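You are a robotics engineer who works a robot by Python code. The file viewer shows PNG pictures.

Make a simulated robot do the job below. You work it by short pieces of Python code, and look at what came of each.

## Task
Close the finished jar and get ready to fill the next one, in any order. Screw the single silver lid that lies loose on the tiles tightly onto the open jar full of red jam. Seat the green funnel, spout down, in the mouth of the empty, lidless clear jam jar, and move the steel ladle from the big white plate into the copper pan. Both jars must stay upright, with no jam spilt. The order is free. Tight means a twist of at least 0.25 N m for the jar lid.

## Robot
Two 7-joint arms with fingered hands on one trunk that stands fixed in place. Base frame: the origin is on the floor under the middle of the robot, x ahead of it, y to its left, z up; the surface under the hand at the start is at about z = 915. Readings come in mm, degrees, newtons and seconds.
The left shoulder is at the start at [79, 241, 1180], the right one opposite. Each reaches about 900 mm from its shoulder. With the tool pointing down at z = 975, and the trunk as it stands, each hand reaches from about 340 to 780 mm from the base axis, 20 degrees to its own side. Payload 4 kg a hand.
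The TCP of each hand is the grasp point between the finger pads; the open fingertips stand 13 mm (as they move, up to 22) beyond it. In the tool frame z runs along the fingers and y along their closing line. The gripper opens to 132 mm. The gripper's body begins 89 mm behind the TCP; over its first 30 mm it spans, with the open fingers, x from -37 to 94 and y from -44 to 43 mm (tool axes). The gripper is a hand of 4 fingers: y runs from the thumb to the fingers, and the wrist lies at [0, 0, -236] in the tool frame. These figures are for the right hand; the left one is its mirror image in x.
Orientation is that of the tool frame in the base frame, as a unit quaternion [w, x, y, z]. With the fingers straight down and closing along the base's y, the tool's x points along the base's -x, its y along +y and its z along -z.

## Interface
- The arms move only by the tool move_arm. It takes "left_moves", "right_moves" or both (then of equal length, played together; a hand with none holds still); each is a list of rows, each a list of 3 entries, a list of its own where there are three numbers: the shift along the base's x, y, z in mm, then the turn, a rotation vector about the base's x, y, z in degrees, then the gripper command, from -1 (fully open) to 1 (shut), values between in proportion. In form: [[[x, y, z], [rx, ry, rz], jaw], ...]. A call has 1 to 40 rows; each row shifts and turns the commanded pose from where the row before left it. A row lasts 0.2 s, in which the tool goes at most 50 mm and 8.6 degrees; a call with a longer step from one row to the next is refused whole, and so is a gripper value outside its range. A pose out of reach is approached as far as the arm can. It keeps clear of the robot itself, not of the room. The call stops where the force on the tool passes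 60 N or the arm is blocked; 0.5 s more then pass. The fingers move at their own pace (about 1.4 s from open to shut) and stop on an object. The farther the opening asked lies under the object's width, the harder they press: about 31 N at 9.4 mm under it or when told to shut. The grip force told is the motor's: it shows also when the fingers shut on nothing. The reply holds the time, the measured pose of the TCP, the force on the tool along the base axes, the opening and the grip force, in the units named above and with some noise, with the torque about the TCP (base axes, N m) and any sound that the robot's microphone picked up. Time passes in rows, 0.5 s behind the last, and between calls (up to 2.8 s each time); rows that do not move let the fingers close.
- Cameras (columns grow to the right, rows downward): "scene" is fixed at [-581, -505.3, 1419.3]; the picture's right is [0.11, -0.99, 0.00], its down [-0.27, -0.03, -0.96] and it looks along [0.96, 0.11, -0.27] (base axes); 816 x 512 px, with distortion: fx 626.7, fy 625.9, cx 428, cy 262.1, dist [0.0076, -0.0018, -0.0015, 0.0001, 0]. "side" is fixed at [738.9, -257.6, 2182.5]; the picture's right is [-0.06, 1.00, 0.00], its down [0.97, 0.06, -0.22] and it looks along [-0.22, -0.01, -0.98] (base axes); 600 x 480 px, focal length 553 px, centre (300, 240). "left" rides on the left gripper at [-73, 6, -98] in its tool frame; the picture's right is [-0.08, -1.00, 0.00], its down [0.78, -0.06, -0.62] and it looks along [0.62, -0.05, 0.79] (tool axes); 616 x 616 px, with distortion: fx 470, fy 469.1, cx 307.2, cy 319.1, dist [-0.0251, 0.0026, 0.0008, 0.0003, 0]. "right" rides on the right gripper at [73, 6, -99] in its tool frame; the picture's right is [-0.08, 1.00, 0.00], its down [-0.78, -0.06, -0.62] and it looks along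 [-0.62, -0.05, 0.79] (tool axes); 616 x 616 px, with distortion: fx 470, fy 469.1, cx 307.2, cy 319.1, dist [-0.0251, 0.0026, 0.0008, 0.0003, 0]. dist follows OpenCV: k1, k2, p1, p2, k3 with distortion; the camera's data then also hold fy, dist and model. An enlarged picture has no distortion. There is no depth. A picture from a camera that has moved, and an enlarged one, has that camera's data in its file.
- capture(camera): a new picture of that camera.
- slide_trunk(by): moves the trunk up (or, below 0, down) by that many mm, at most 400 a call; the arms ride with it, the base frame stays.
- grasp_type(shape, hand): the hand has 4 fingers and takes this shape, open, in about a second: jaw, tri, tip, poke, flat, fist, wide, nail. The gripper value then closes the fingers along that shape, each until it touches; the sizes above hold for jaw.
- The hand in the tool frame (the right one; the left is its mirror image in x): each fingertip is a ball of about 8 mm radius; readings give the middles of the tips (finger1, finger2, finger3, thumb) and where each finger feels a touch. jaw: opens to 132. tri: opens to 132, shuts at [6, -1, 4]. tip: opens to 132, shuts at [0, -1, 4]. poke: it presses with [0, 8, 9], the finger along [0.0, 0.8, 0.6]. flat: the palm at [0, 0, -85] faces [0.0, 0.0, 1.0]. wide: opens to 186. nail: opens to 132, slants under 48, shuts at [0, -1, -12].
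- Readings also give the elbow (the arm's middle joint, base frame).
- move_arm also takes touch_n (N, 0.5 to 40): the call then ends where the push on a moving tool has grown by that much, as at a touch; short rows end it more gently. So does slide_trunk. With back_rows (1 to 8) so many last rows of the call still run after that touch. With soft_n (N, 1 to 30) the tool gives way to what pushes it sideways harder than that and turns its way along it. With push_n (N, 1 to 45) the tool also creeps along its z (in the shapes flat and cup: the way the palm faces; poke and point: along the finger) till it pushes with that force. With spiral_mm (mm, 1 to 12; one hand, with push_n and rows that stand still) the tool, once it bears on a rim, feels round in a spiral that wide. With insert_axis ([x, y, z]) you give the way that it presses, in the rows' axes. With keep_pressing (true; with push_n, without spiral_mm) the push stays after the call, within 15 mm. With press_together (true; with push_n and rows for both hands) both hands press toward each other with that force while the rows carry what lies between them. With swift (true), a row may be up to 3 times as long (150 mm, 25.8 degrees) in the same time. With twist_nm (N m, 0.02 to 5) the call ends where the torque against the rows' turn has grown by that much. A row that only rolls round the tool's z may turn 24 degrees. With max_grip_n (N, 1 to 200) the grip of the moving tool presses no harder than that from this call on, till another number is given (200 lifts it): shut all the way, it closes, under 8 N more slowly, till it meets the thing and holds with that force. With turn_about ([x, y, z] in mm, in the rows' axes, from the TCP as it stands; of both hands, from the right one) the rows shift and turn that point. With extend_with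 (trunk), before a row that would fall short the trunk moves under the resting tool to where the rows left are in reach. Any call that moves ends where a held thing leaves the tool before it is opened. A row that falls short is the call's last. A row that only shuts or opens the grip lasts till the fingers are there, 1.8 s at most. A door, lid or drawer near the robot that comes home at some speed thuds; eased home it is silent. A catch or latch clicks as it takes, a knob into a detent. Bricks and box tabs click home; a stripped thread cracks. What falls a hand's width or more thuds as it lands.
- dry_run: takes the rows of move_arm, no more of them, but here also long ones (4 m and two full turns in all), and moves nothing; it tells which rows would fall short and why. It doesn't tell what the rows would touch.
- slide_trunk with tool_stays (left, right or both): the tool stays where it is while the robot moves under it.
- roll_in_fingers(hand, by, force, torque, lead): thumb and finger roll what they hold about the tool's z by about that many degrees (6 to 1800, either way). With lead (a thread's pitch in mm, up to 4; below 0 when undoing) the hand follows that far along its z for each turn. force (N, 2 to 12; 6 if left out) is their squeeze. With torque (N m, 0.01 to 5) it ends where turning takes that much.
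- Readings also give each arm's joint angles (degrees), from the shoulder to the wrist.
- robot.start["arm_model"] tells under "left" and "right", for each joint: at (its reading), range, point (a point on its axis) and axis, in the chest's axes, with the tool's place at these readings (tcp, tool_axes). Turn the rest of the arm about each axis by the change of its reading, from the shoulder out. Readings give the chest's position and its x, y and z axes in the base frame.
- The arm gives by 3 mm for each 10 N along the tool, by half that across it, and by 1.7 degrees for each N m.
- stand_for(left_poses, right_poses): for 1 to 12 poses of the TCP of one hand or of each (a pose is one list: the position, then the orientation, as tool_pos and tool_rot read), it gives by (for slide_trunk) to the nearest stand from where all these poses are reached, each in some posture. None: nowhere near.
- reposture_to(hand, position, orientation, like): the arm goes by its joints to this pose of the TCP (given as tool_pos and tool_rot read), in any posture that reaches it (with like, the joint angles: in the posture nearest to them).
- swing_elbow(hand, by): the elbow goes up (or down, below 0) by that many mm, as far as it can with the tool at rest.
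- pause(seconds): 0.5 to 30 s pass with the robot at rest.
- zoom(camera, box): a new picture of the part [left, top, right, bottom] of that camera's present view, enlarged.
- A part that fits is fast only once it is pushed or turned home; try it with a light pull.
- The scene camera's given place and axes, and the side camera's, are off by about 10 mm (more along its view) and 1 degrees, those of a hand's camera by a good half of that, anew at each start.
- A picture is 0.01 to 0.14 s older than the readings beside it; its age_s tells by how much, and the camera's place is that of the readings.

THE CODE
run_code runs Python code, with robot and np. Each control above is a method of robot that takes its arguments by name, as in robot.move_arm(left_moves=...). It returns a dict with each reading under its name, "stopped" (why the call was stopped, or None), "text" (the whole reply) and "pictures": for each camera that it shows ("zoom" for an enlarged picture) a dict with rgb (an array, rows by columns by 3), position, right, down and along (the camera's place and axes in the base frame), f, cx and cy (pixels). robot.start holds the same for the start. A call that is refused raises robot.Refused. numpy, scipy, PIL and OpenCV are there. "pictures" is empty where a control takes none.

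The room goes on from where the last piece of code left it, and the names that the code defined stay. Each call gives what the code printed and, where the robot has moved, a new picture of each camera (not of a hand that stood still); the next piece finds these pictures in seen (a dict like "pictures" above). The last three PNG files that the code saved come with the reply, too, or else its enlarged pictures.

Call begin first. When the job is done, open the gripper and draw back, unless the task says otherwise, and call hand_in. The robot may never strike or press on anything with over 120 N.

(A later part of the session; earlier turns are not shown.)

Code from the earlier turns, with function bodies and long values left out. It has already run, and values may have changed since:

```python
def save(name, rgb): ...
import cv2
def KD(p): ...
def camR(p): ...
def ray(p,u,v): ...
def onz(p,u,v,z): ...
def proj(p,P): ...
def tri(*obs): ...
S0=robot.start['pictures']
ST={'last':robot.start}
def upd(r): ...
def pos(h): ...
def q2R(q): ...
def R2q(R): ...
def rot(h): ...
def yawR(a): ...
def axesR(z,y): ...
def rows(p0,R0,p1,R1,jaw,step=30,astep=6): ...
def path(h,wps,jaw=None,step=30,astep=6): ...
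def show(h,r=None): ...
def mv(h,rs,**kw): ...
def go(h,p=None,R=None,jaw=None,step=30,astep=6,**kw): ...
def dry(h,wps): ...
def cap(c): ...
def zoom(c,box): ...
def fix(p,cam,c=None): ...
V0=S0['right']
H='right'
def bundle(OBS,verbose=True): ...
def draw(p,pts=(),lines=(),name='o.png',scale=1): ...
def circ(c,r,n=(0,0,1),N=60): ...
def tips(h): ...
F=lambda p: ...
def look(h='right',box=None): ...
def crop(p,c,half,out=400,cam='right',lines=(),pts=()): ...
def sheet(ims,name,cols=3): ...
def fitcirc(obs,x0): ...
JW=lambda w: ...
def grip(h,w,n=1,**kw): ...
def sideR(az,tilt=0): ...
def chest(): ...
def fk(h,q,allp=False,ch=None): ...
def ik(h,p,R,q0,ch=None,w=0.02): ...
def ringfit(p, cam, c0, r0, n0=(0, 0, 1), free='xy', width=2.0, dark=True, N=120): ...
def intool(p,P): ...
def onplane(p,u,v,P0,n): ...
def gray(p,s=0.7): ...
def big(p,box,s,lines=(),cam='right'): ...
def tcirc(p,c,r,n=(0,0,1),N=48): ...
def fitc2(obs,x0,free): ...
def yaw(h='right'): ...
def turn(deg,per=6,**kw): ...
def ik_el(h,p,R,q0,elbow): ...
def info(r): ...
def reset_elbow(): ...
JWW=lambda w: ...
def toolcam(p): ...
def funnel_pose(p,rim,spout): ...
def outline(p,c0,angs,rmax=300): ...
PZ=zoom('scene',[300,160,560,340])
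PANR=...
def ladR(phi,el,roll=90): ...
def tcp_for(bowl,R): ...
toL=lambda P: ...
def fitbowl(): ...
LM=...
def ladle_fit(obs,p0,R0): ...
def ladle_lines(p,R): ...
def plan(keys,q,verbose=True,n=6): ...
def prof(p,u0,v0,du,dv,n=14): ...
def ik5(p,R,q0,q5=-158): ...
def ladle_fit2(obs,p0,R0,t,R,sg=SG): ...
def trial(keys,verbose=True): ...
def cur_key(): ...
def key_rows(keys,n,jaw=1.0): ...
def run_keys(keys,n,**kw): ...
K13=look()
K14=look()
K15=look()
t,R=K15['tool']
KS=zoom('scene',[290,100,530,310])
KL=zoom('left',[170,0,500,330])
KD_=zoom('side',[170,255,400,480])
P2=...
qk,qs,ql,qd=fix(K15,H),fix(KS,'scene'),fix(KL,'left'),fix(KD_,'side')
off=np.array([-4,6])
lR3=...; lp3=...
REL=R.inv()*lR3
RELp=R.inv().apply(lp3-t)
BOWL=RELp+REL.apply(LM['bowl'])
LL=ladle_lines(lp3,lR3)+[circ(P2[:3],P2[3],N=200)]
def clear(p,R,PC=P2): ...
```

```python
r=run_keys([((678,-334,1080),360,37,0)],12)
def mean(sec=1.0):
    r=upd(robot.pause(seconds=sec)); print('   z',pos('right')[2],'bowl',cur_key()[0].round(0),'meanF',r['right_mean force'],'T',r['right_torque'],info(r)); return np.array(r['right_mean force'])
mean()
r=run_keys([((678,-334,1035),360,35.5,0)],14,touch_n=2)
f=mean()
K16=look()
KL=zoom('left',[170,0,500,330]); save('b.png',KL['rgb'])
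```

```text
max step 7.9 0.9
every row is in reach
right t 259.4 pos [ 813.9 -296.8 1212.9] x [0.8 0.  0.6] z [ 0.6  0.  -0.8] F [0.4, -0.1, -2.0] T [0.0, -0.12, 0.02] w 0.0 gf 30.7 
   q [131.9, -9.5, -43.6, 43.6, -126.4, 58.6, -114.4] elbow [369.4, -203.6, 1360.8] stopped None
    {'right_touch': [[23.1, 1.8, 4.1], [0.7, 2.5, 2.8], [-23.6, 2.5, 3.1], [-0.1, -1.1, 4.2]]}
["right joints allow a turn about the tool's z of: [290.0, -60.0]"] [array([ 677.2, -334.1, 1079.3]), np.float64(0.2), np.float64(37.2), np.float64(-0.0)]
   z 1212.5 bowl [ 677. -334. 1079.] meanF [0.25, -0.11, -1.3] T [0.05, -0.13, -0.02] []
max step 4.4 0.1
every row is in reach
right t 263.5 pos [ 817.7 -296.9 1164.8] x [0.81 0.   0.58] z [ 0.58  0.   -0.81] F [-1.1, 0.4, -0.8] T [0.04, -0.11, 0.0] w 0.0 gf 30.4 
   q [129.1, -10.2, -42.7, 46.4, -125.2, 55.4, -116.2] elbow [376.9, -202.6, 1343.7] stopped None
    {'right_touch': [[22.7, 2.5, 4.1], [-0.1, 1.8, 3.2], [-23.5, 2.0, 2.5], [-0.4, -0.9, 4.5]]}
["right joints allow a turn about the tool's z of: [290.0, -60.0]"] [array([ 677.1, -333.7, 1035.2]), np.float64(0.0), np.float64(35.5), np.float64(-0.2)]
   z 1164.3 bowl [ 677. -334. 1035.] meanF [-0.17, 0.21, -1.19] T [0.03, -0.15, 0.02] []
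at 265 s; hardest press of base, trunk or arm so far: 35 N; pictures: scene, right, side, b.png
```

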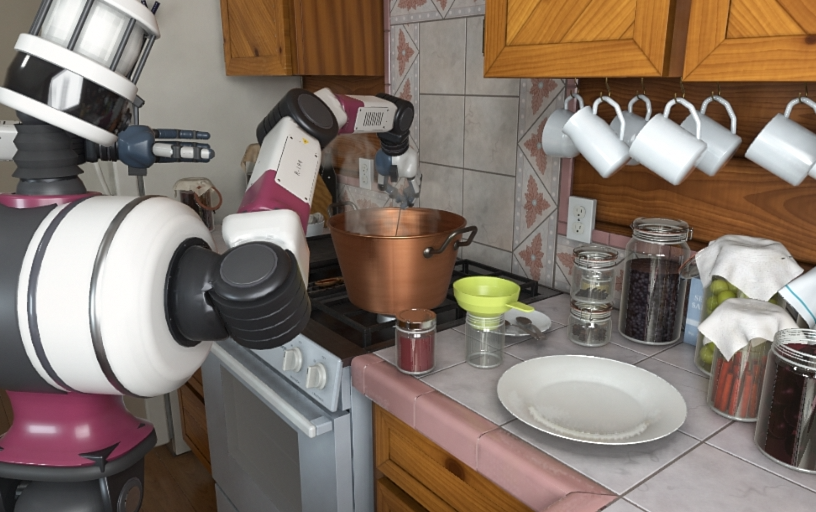

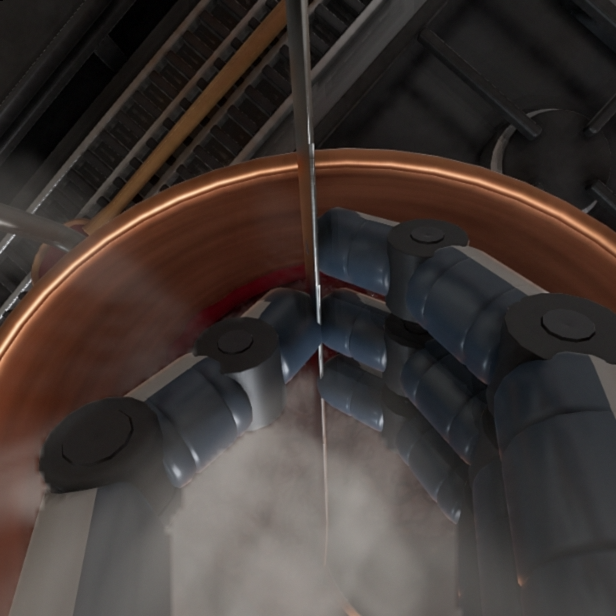

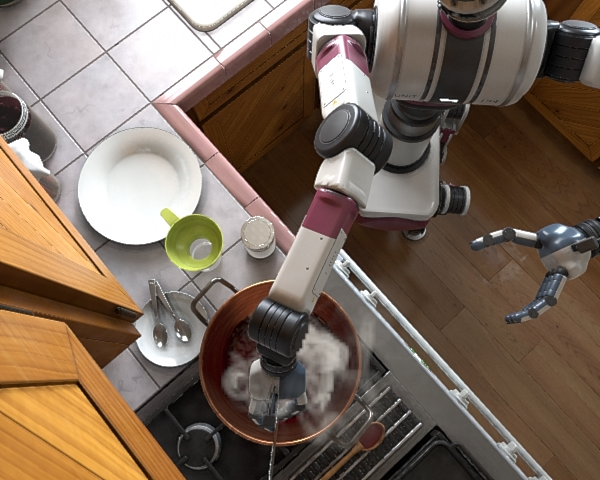

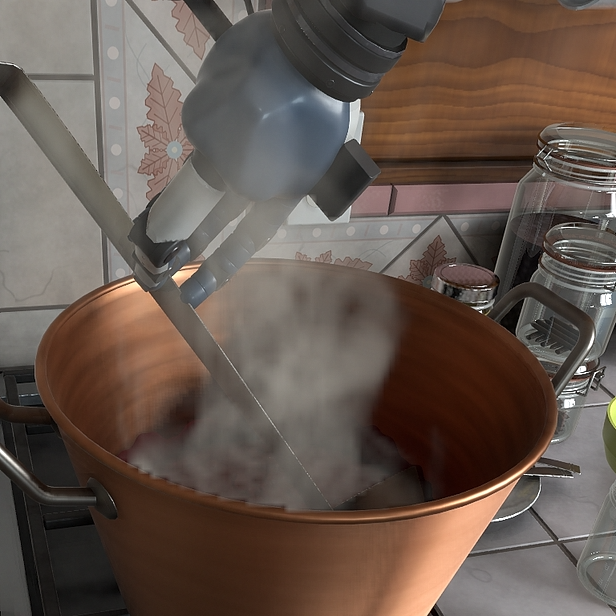

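```python
for i in range(7):
    r=upd(robot.move_arm(right_moves=[[[0,0,-2],[0,0,0],1.0]]*3,touch_n=3))
    f=mean(0.8); T=ST['last']['right_torque']
    if r['stopped'] or f[2]>-0.6 or T[1]>-0.05: print('touch',r['stopped']); break
print(clear(pos('right'),rot('right')),ST['last']['right_joint angles'])
K17=look()
KL=zoom('left',[170,0,500,330]); save('b.png',KL['rgb'])
```

```text
z 1160.0 bowl [ 678. -333. 1030.] meanF [0.4, -0.28, -1.46] T [-0.04, -0.13, 0.02] []
   z 1152.0 bowl [ 679. -333. 1022.] meanF [0.07, 0.1, -1.33] T [0.07, -0.14, 0.0] []
   z 1146.1 bowl [ 678. -334. 1016.] meanF [0.09, 0.25, -1.44] T [0.05, -0.15, -0.02] []
   z 1141.1 bowl [ 678. -335. 1011.] meanF [-0.13, 0.09, -1.28] T [0.02, -0.13, -0.02] []
   z 1135.9 bowl [ 678. -334. 1006.] meanF [0.07, -0.16, -0.26] T [0.01, -0.06, -0.02] []
touch None
{'bowl': array([ 678., -334., 1006.]), 'wall': np.float64(11.5), 'rim': np.float64(17.3), 's': np.int64(218), 'tips': array([22., 38., 59., 38.])} [128.2, -11.2, -41.3, 50.6, -123.6, 51.5, -119.0]
at 275 s; hardest press of base, trunk or arm so far: 35 N; pictures: scene, right, side, b.png
```

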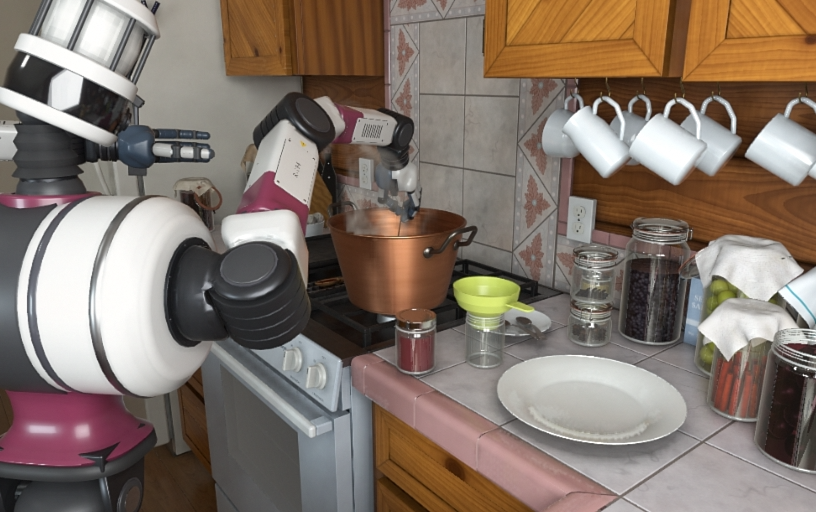

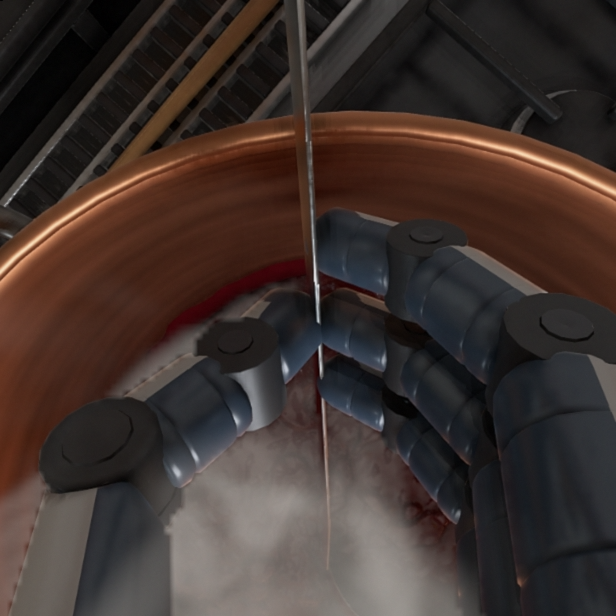

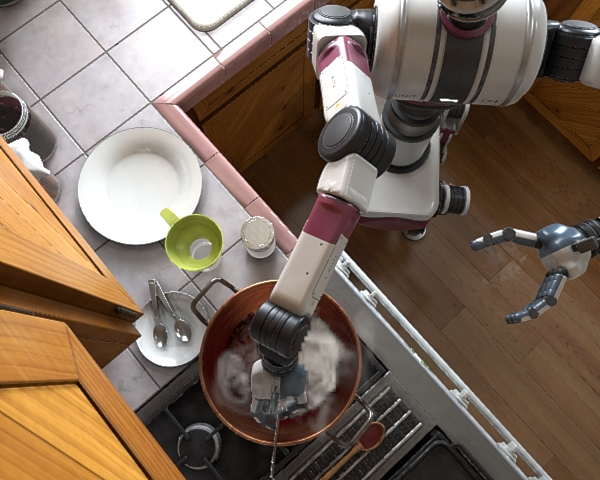

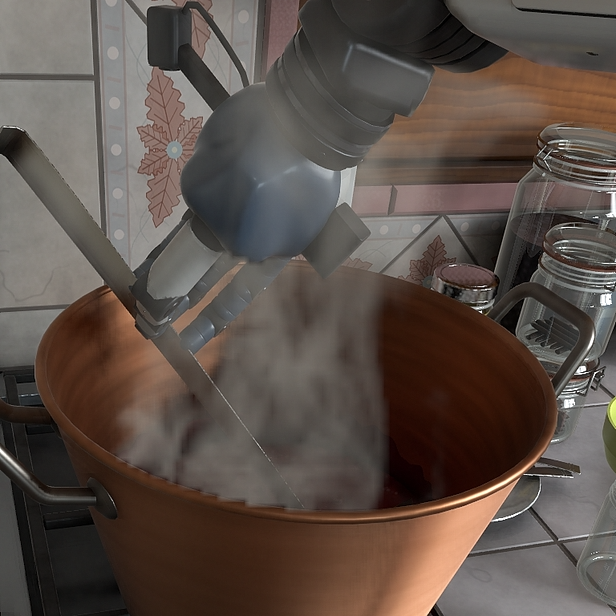

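```python
bc,ph,el,rl_=cur_key()
r=run_keys([(bc,360,el-5.5,0)],14,touch_n=1.8)
mean(0.8); print(clear(pos('right'),rot('right')))
K18=look()
KL=zoom('left',[170,40,370,240]); save('b.png',KL['rgb'])
```

```text
max step 1.7 0.5
every row is in reach
right t 277.8 pos [ 828.3 -297.1 1124.4] x [ 0.86 -0.    0.51] z [ 0.51 -0.   -0.86] F [-1.8, 0.2, -0.6] T [-0.04, -0.1, 0.02] w 0.0 gf 30.9 
   q [120.8, -6.6, -45.1, 33.4, -127.7, 61.4, -109.4] elbow [399.3, -221.7, 1303.8] stopped stopped in row 13 (right hand): the force on the tool changed by as much as was asked; the commanded pose now lies on the row's line, as far along as the tool got
    {'right_touch': [[23.0, 2.5, 3.7], [-0.4, 1.6, 3.9], [-22.3, 1.1, 3.1], [0.4, -0.9, 4.1]]}
["right joints allow a turn about the tool's z of: [280.0, -70.0]"] [array([ 676.9, -333.7, 1007.5]), np.float64(-0.1), np.float64(30.6), np.float64(0.1)]
   z 1124.4 bowl [ 677. -334. 1007.] meanF [-0.83, -0.06, 0.09] T [0.04, -0.06, -0.01] []
{'bowl': array([ 677., -334., 1007.]), 'wall': np.float64(11.2), 'rim': np.float64(-1.3), 's': np.int64(219), 'tips': array([ 9., 30., 54., 30.])}
at 279 s; hardest press of base, trunk or arm so far: 35 N; pictures: scene, right, side, b.png
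```

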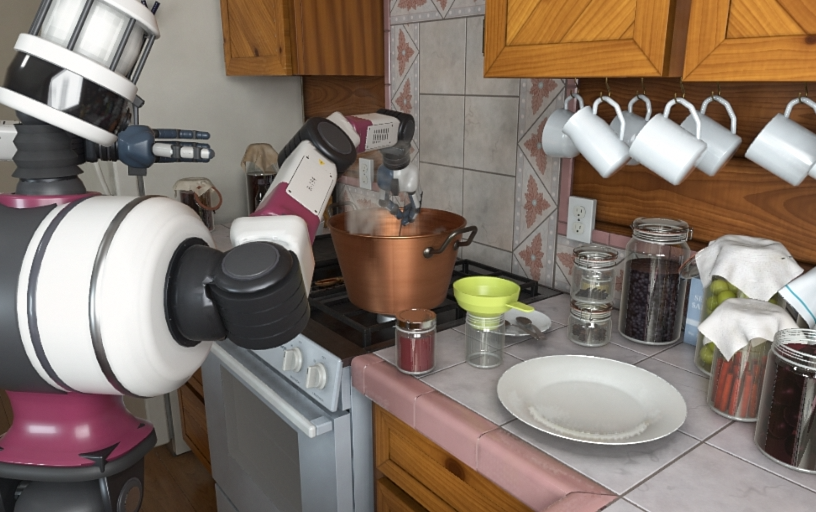

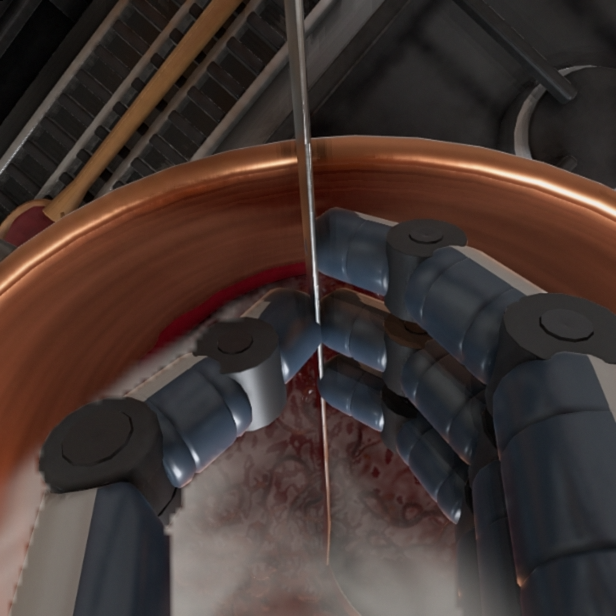

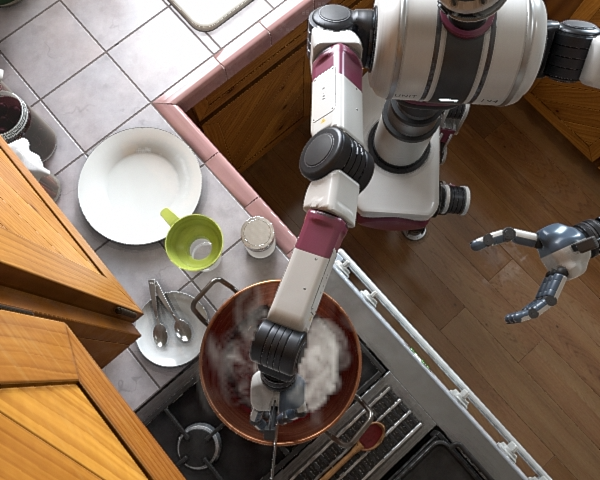

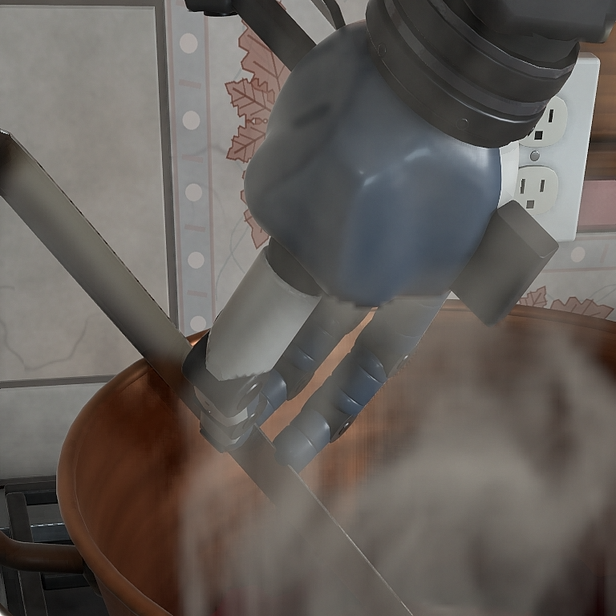

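```python
r=grip('right',8,3)
r=grip('right',20,3)
K19=cap('right')
r=grip('right',44,4)
mean(1.5)
K20=look()
KL=zoom('left',[150,30,490,330]); save('a.png',K19['rgb']); save('b.png',KL['rgb'])
```

```text
right t 280.6 pos [ 827.6 -297.2 1124. ] x [0.86 0.   0.51] z [ 0.51  0.   -0.86] F [-0.1, 0.0, 0.6] T [0.01, 0.04, 0.02] w 7.6 gf 0.1 
   q [120.7, -6.5, -45.2, 33.3, -127.7, 61.6, -109.4] elbow [399.9, -225.3, 1301.6] stopped None
   tips [[22.4, 11.5, 5.3], [-0.3, 10.9, 5.5], [-22.7, 12.4, 5.2], [0.0, -12.8, 3.6]]
right t 281.8 pos [ 827.6 -297.2 1124. ] x [0.86 0.   0.51] z [ 0.51  0.   -0.86] F [0.2, 0.0, 0.4] T [-0.01, -0.03, 0.0] w 20.1 gf 0.0 
   q [120.8, -6.5, -45.2, 33.3, -127.7, 61.6, -109.4] elbow [399.9, -225.3, 1301.6] stopped None
   tips [[22.2, 17.7, 4.9], [-0.1, 18.0, 5.2], [-23.6, 18.2, 5.2], [-0.2, -19.0, 4.7]]
right t 283.2 pos [ 827.6 -297.2 1124. ] x [0.86 0.   0.51] z [ 0.51  0.   -0.86] F [-0.1, 0.2, -0.6] T [-0.02, -0.03, -0.01] w 43.2 gf 0.0 
   q [120.7, -6.5, -45.2, 33.3, -127.7, 61.6, -109.4] elbow [399.9, -225.3, 1301.6] stopped None
   tips [[23.3, 30.7, 4.9], [-0.1, 29.7, 4.4], [-23.3, 30.5, 5.7], [0.1, -30.8, 3.8]]
   z 1124.0 bowl [ 676. -334. 1008.] meanF [-0.16, 0.16, -0.15] T [0.01, 0.03, 0.02] []
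at 285 s; hardest press of base, trunk or arm so far: 35 N; pictures: scene, right, side, a.png, b.png
```

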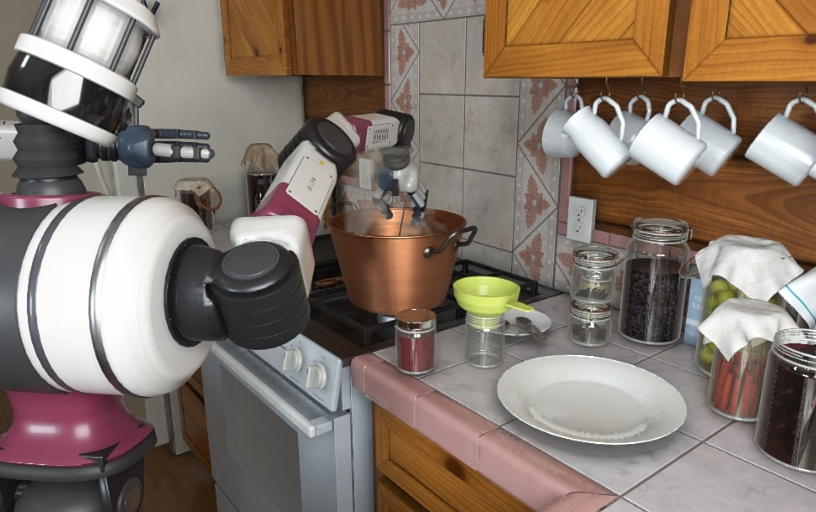

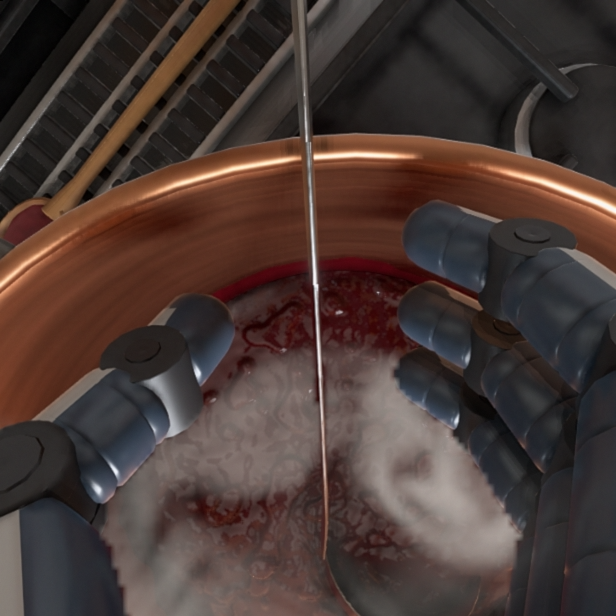

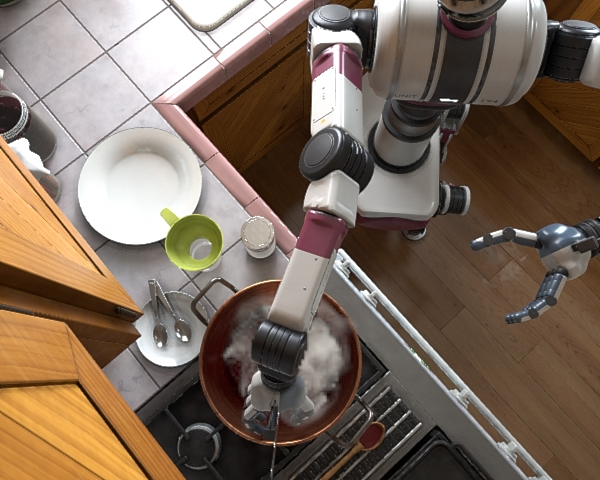

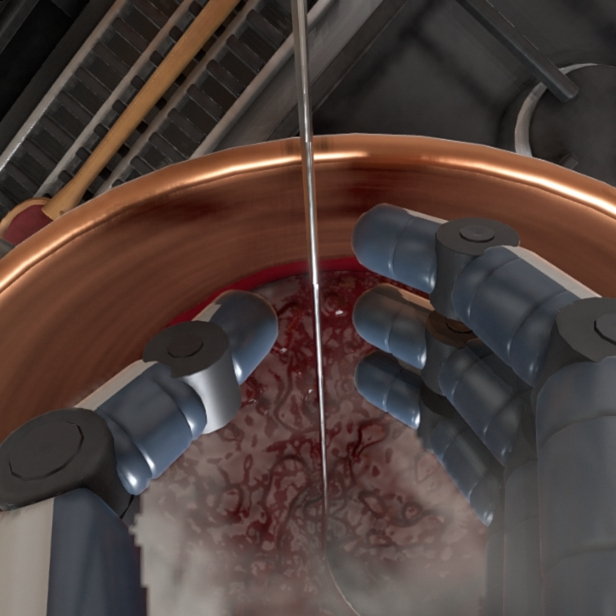

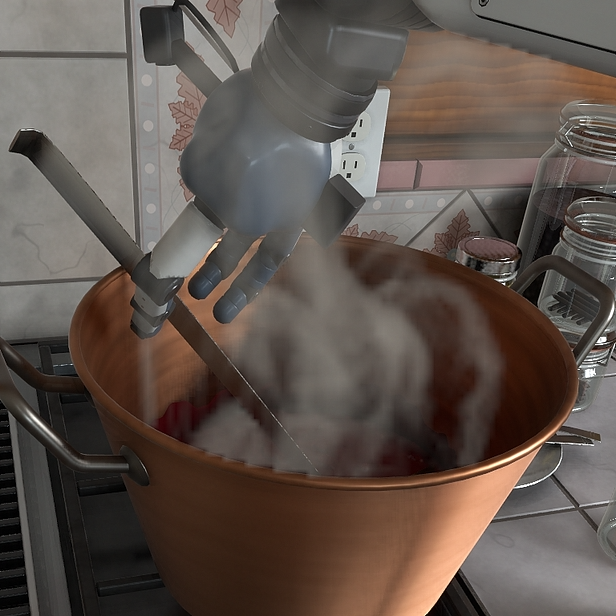

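```python
zt=rot('right').as_matrix()[:,2]
r=go('right',pos('right')-70*zt,None,step=7); print(info(r))
wp=[((740,-320,1240),ladR(360,30,-10)),((610,-385,1250),ladR(350,22,-16))]
d=dry('right',wp)
if 'every row' in d['text']:
    r=mv('right',path('right',wp,step=15,astep=3)); print(info(r))
    r=grip('right',132,2)
    r=grip('left',132,2)
```

```text
right t 287.9 pos [ 792.2 -296.2 1183.8] x [0.86 0.   0.51] z [ 0.51  0.   -0.86] F [-0.5, -0.5, -0.6] T [0.03, 0.02, 0.03] w 43.2 gf 0.1 
   q [130.9, -10.6, -45.1, 45.4, -127.0, 63.6, -114.2] elbow [371.8, -200.3, 1358.5] stopped None
["right joints allow a turn about the tool's z of: [290.0, -60.0]"]
every row is in reach
right fingertips at the last pose, as now bent (base frame): [[632.0, -417.0, 1247.0], [611.0, -413.0, 1238.0], [590.0, -410.0, 1230.0], [615.0, -355.0, 1255.0]]
right t 291.5 pos [ 611.9 -385.1 1251.6] x [ 0.91 -0.16  0.37] z [ 0.4   0.21 -0.89] F [0.2, 0.5, -0.4] T [-0.01, 0.0, -0.01] w 43.5 gf 0.0 
   q [154.9, -5.9, -46.7, 76.6, -127.9, 76.7, -130.4] elbow [275.9, -228.9, 1462.0] stopped None
["right joints allow a turn about the tool's z of: [310.0, -60.0]"]
right t 292.9 pos [ 612.4 -384.8 1251.3] x [ 0.91 -0.16  0.37] z [ 0.4   0.21 -0.89] F [-0.6, 1.5, 0.4] T [0.02, 0.04, 0.01] w 132.1 gf 0.1 
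   q [154.8, -5.9, -46.7, 76.5, -127.9, 76.8, -130.3] elbow [278.7, -226.8, 1461.2] stopped None
   tips [[22.2, 74.6, 5.7], [0.5, 73.9, 4.6], [-23.7, 74.2, 5.0], [-0.9, -76.0, 3.2]]
left t 293.9 pos [ 578.7   48.4 1290.3] x [-0.05  0.08 -1.  ] z [ 0.47 -0.88 -0.09] F [-0.4, -0.1, 0.7] T [0.01, -0.02, 0.01] w 131.9 gf 0.0 
   q [137.8, 52.5, 61.4, 113.9, 15.9, -7.7, 8.0] elbow [259.7, 499.4, 1320.9] stopped None
   tips [[-23.3, 74.3, 5.3], [0.4, 73.7, 5.4], [23.7, 73.9, 5.2], [0.0, -76.7, 4.2]]
at 294 s; hardest press of base, trunk or arm so far: 35 N; pictures: scene, right, left, side
```

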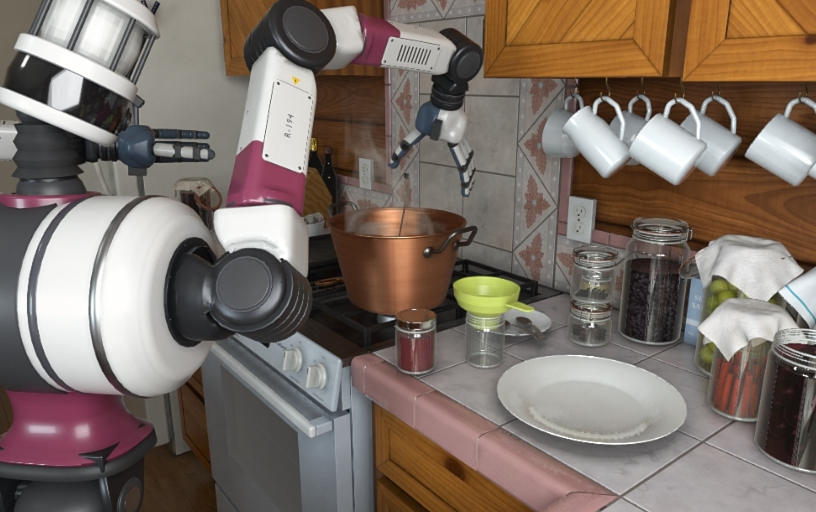

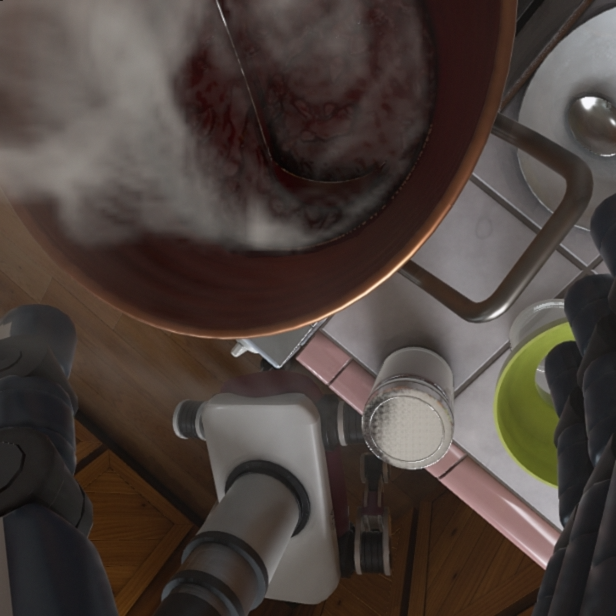

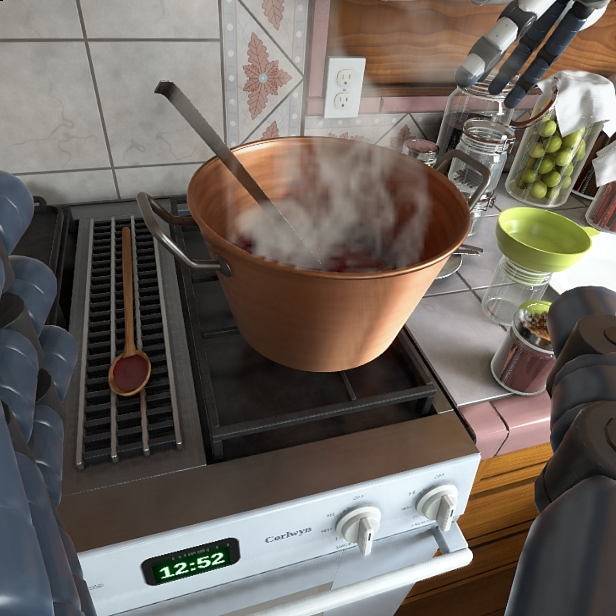

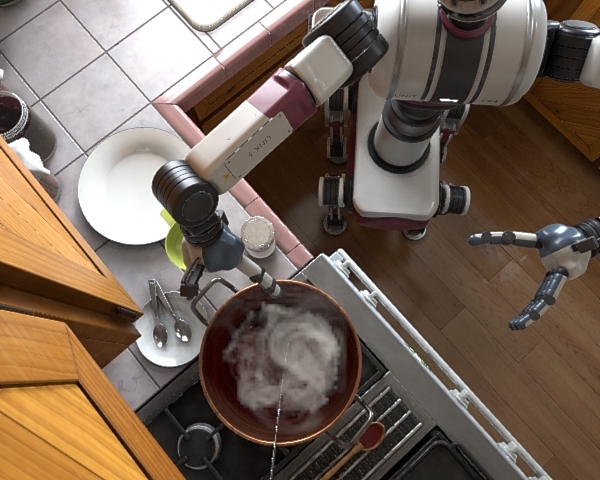

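```python
wp=[((480,-480,1230),ladR(320,8,-8)),((280,-640,1220),yawR(90))]
d=dry('right',wp)
if 'every row' in d['text']:
    r=mv('right',path('right',wp,step=18,astep=4)); print(info(r))
A=cap('left')
r=upd(robot.pause(seconds=10)); print(info(r))
B=cap('left'); SE=cap('scene'); DE=cap('side')
save('a.png',np.hstack([A['rgb'],B['rgb']]))
z=zoom('scene',[300,150,720,460]); save('b.png',z['rgb'])
df=lambda a,b:np.clip(np.abs(cv2.GaussianBlur(a.astype(np.float32),(0,0),1)-cv2.GaussianBlur(b.astype(np.float32),(0,0),1))*3,0,255)
save('c.png',np.hstack([df(SE['rgb'],S0['scene']['rgb'])[:480],df(DE['rgb'],S0['side']['rgb'])]))
```

```text
every row is in reach
right fingertips at the last pose, as now bent (base frame): [[205.0, -664.0, 1214.0], [205.0, -641.0, 1214.0], [205.0, -618.0, 1214.0], [355.0, -641.0, 1216.0]]
right t 299.4 pos [ 282.2 -641.9 1219.9] x [-0. -1.  0.] z [ 0. -0. -1.] F [-0.6, 0.0, -0.3] T [-0.02, 0.0, 0.02] w 132.1 gf 0.0 
   q [146.4, 8.6, -93.9, 85.9, -139.4, 88.9, -95.7] elbow [291.5, -320.6, 1438.9] stopped None
["right joints allow a turn about the tool's z of: [280.0, -90.0]"]
[]
at 309 s; hardest press of base, trunk or arm so far: 35 N; pictures: scene, right, side, a.png, b.png, c.png
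```

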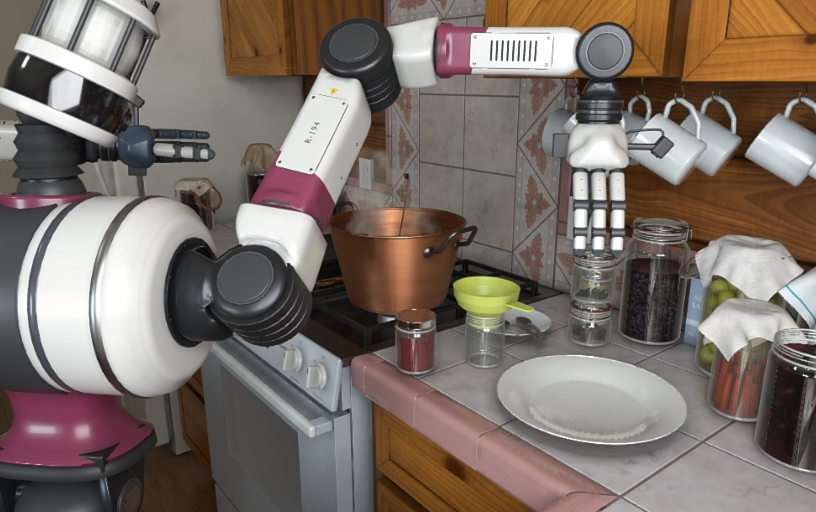

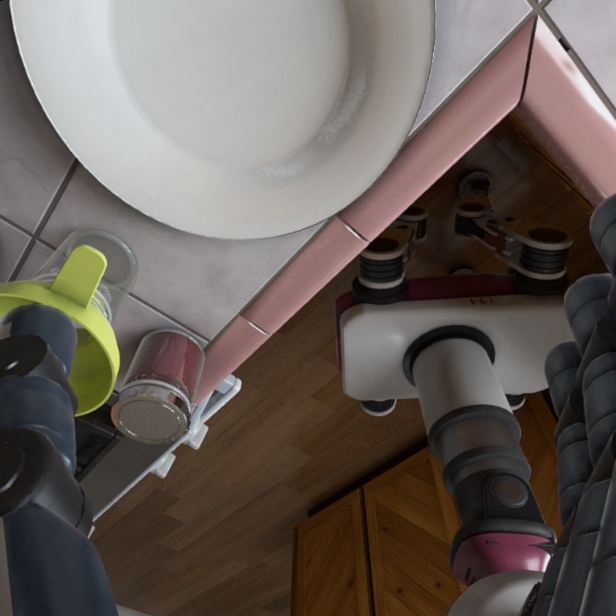

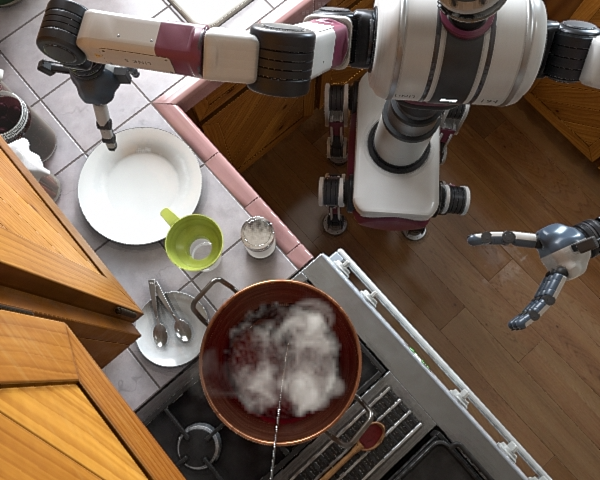

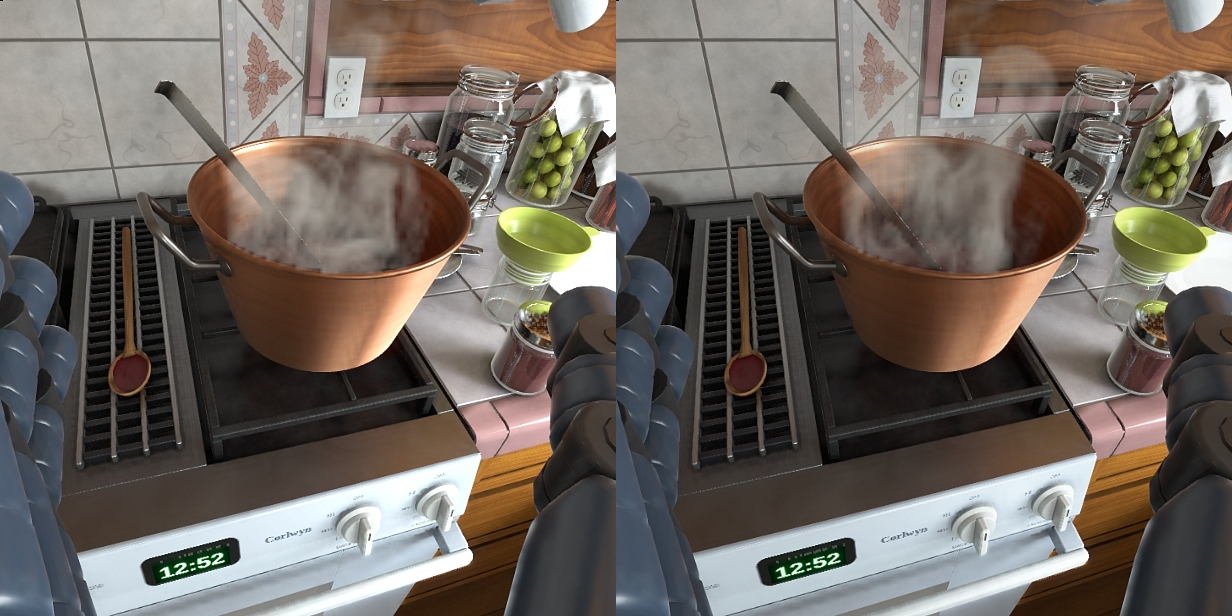

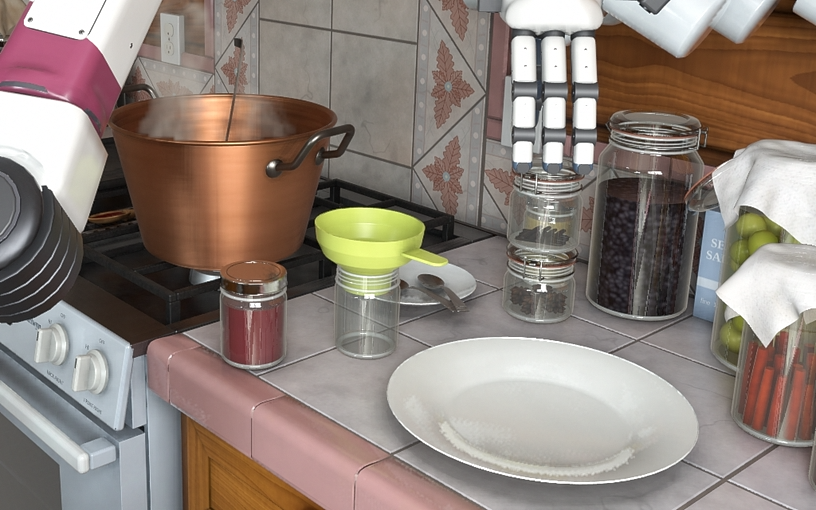

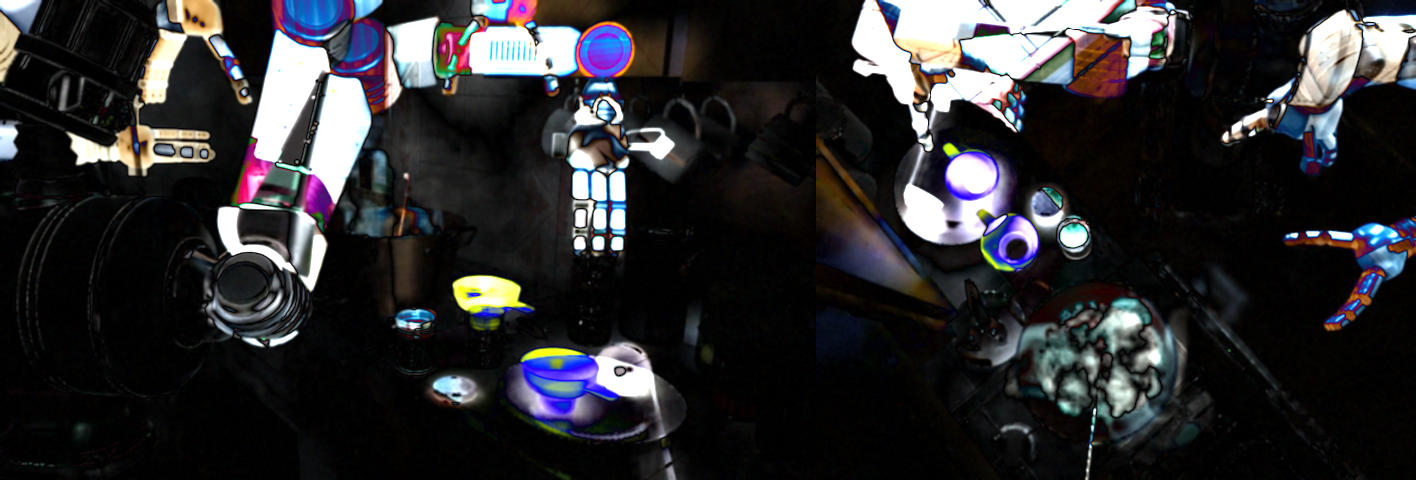

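Request:
hand_in()

```text
Handed in.
```

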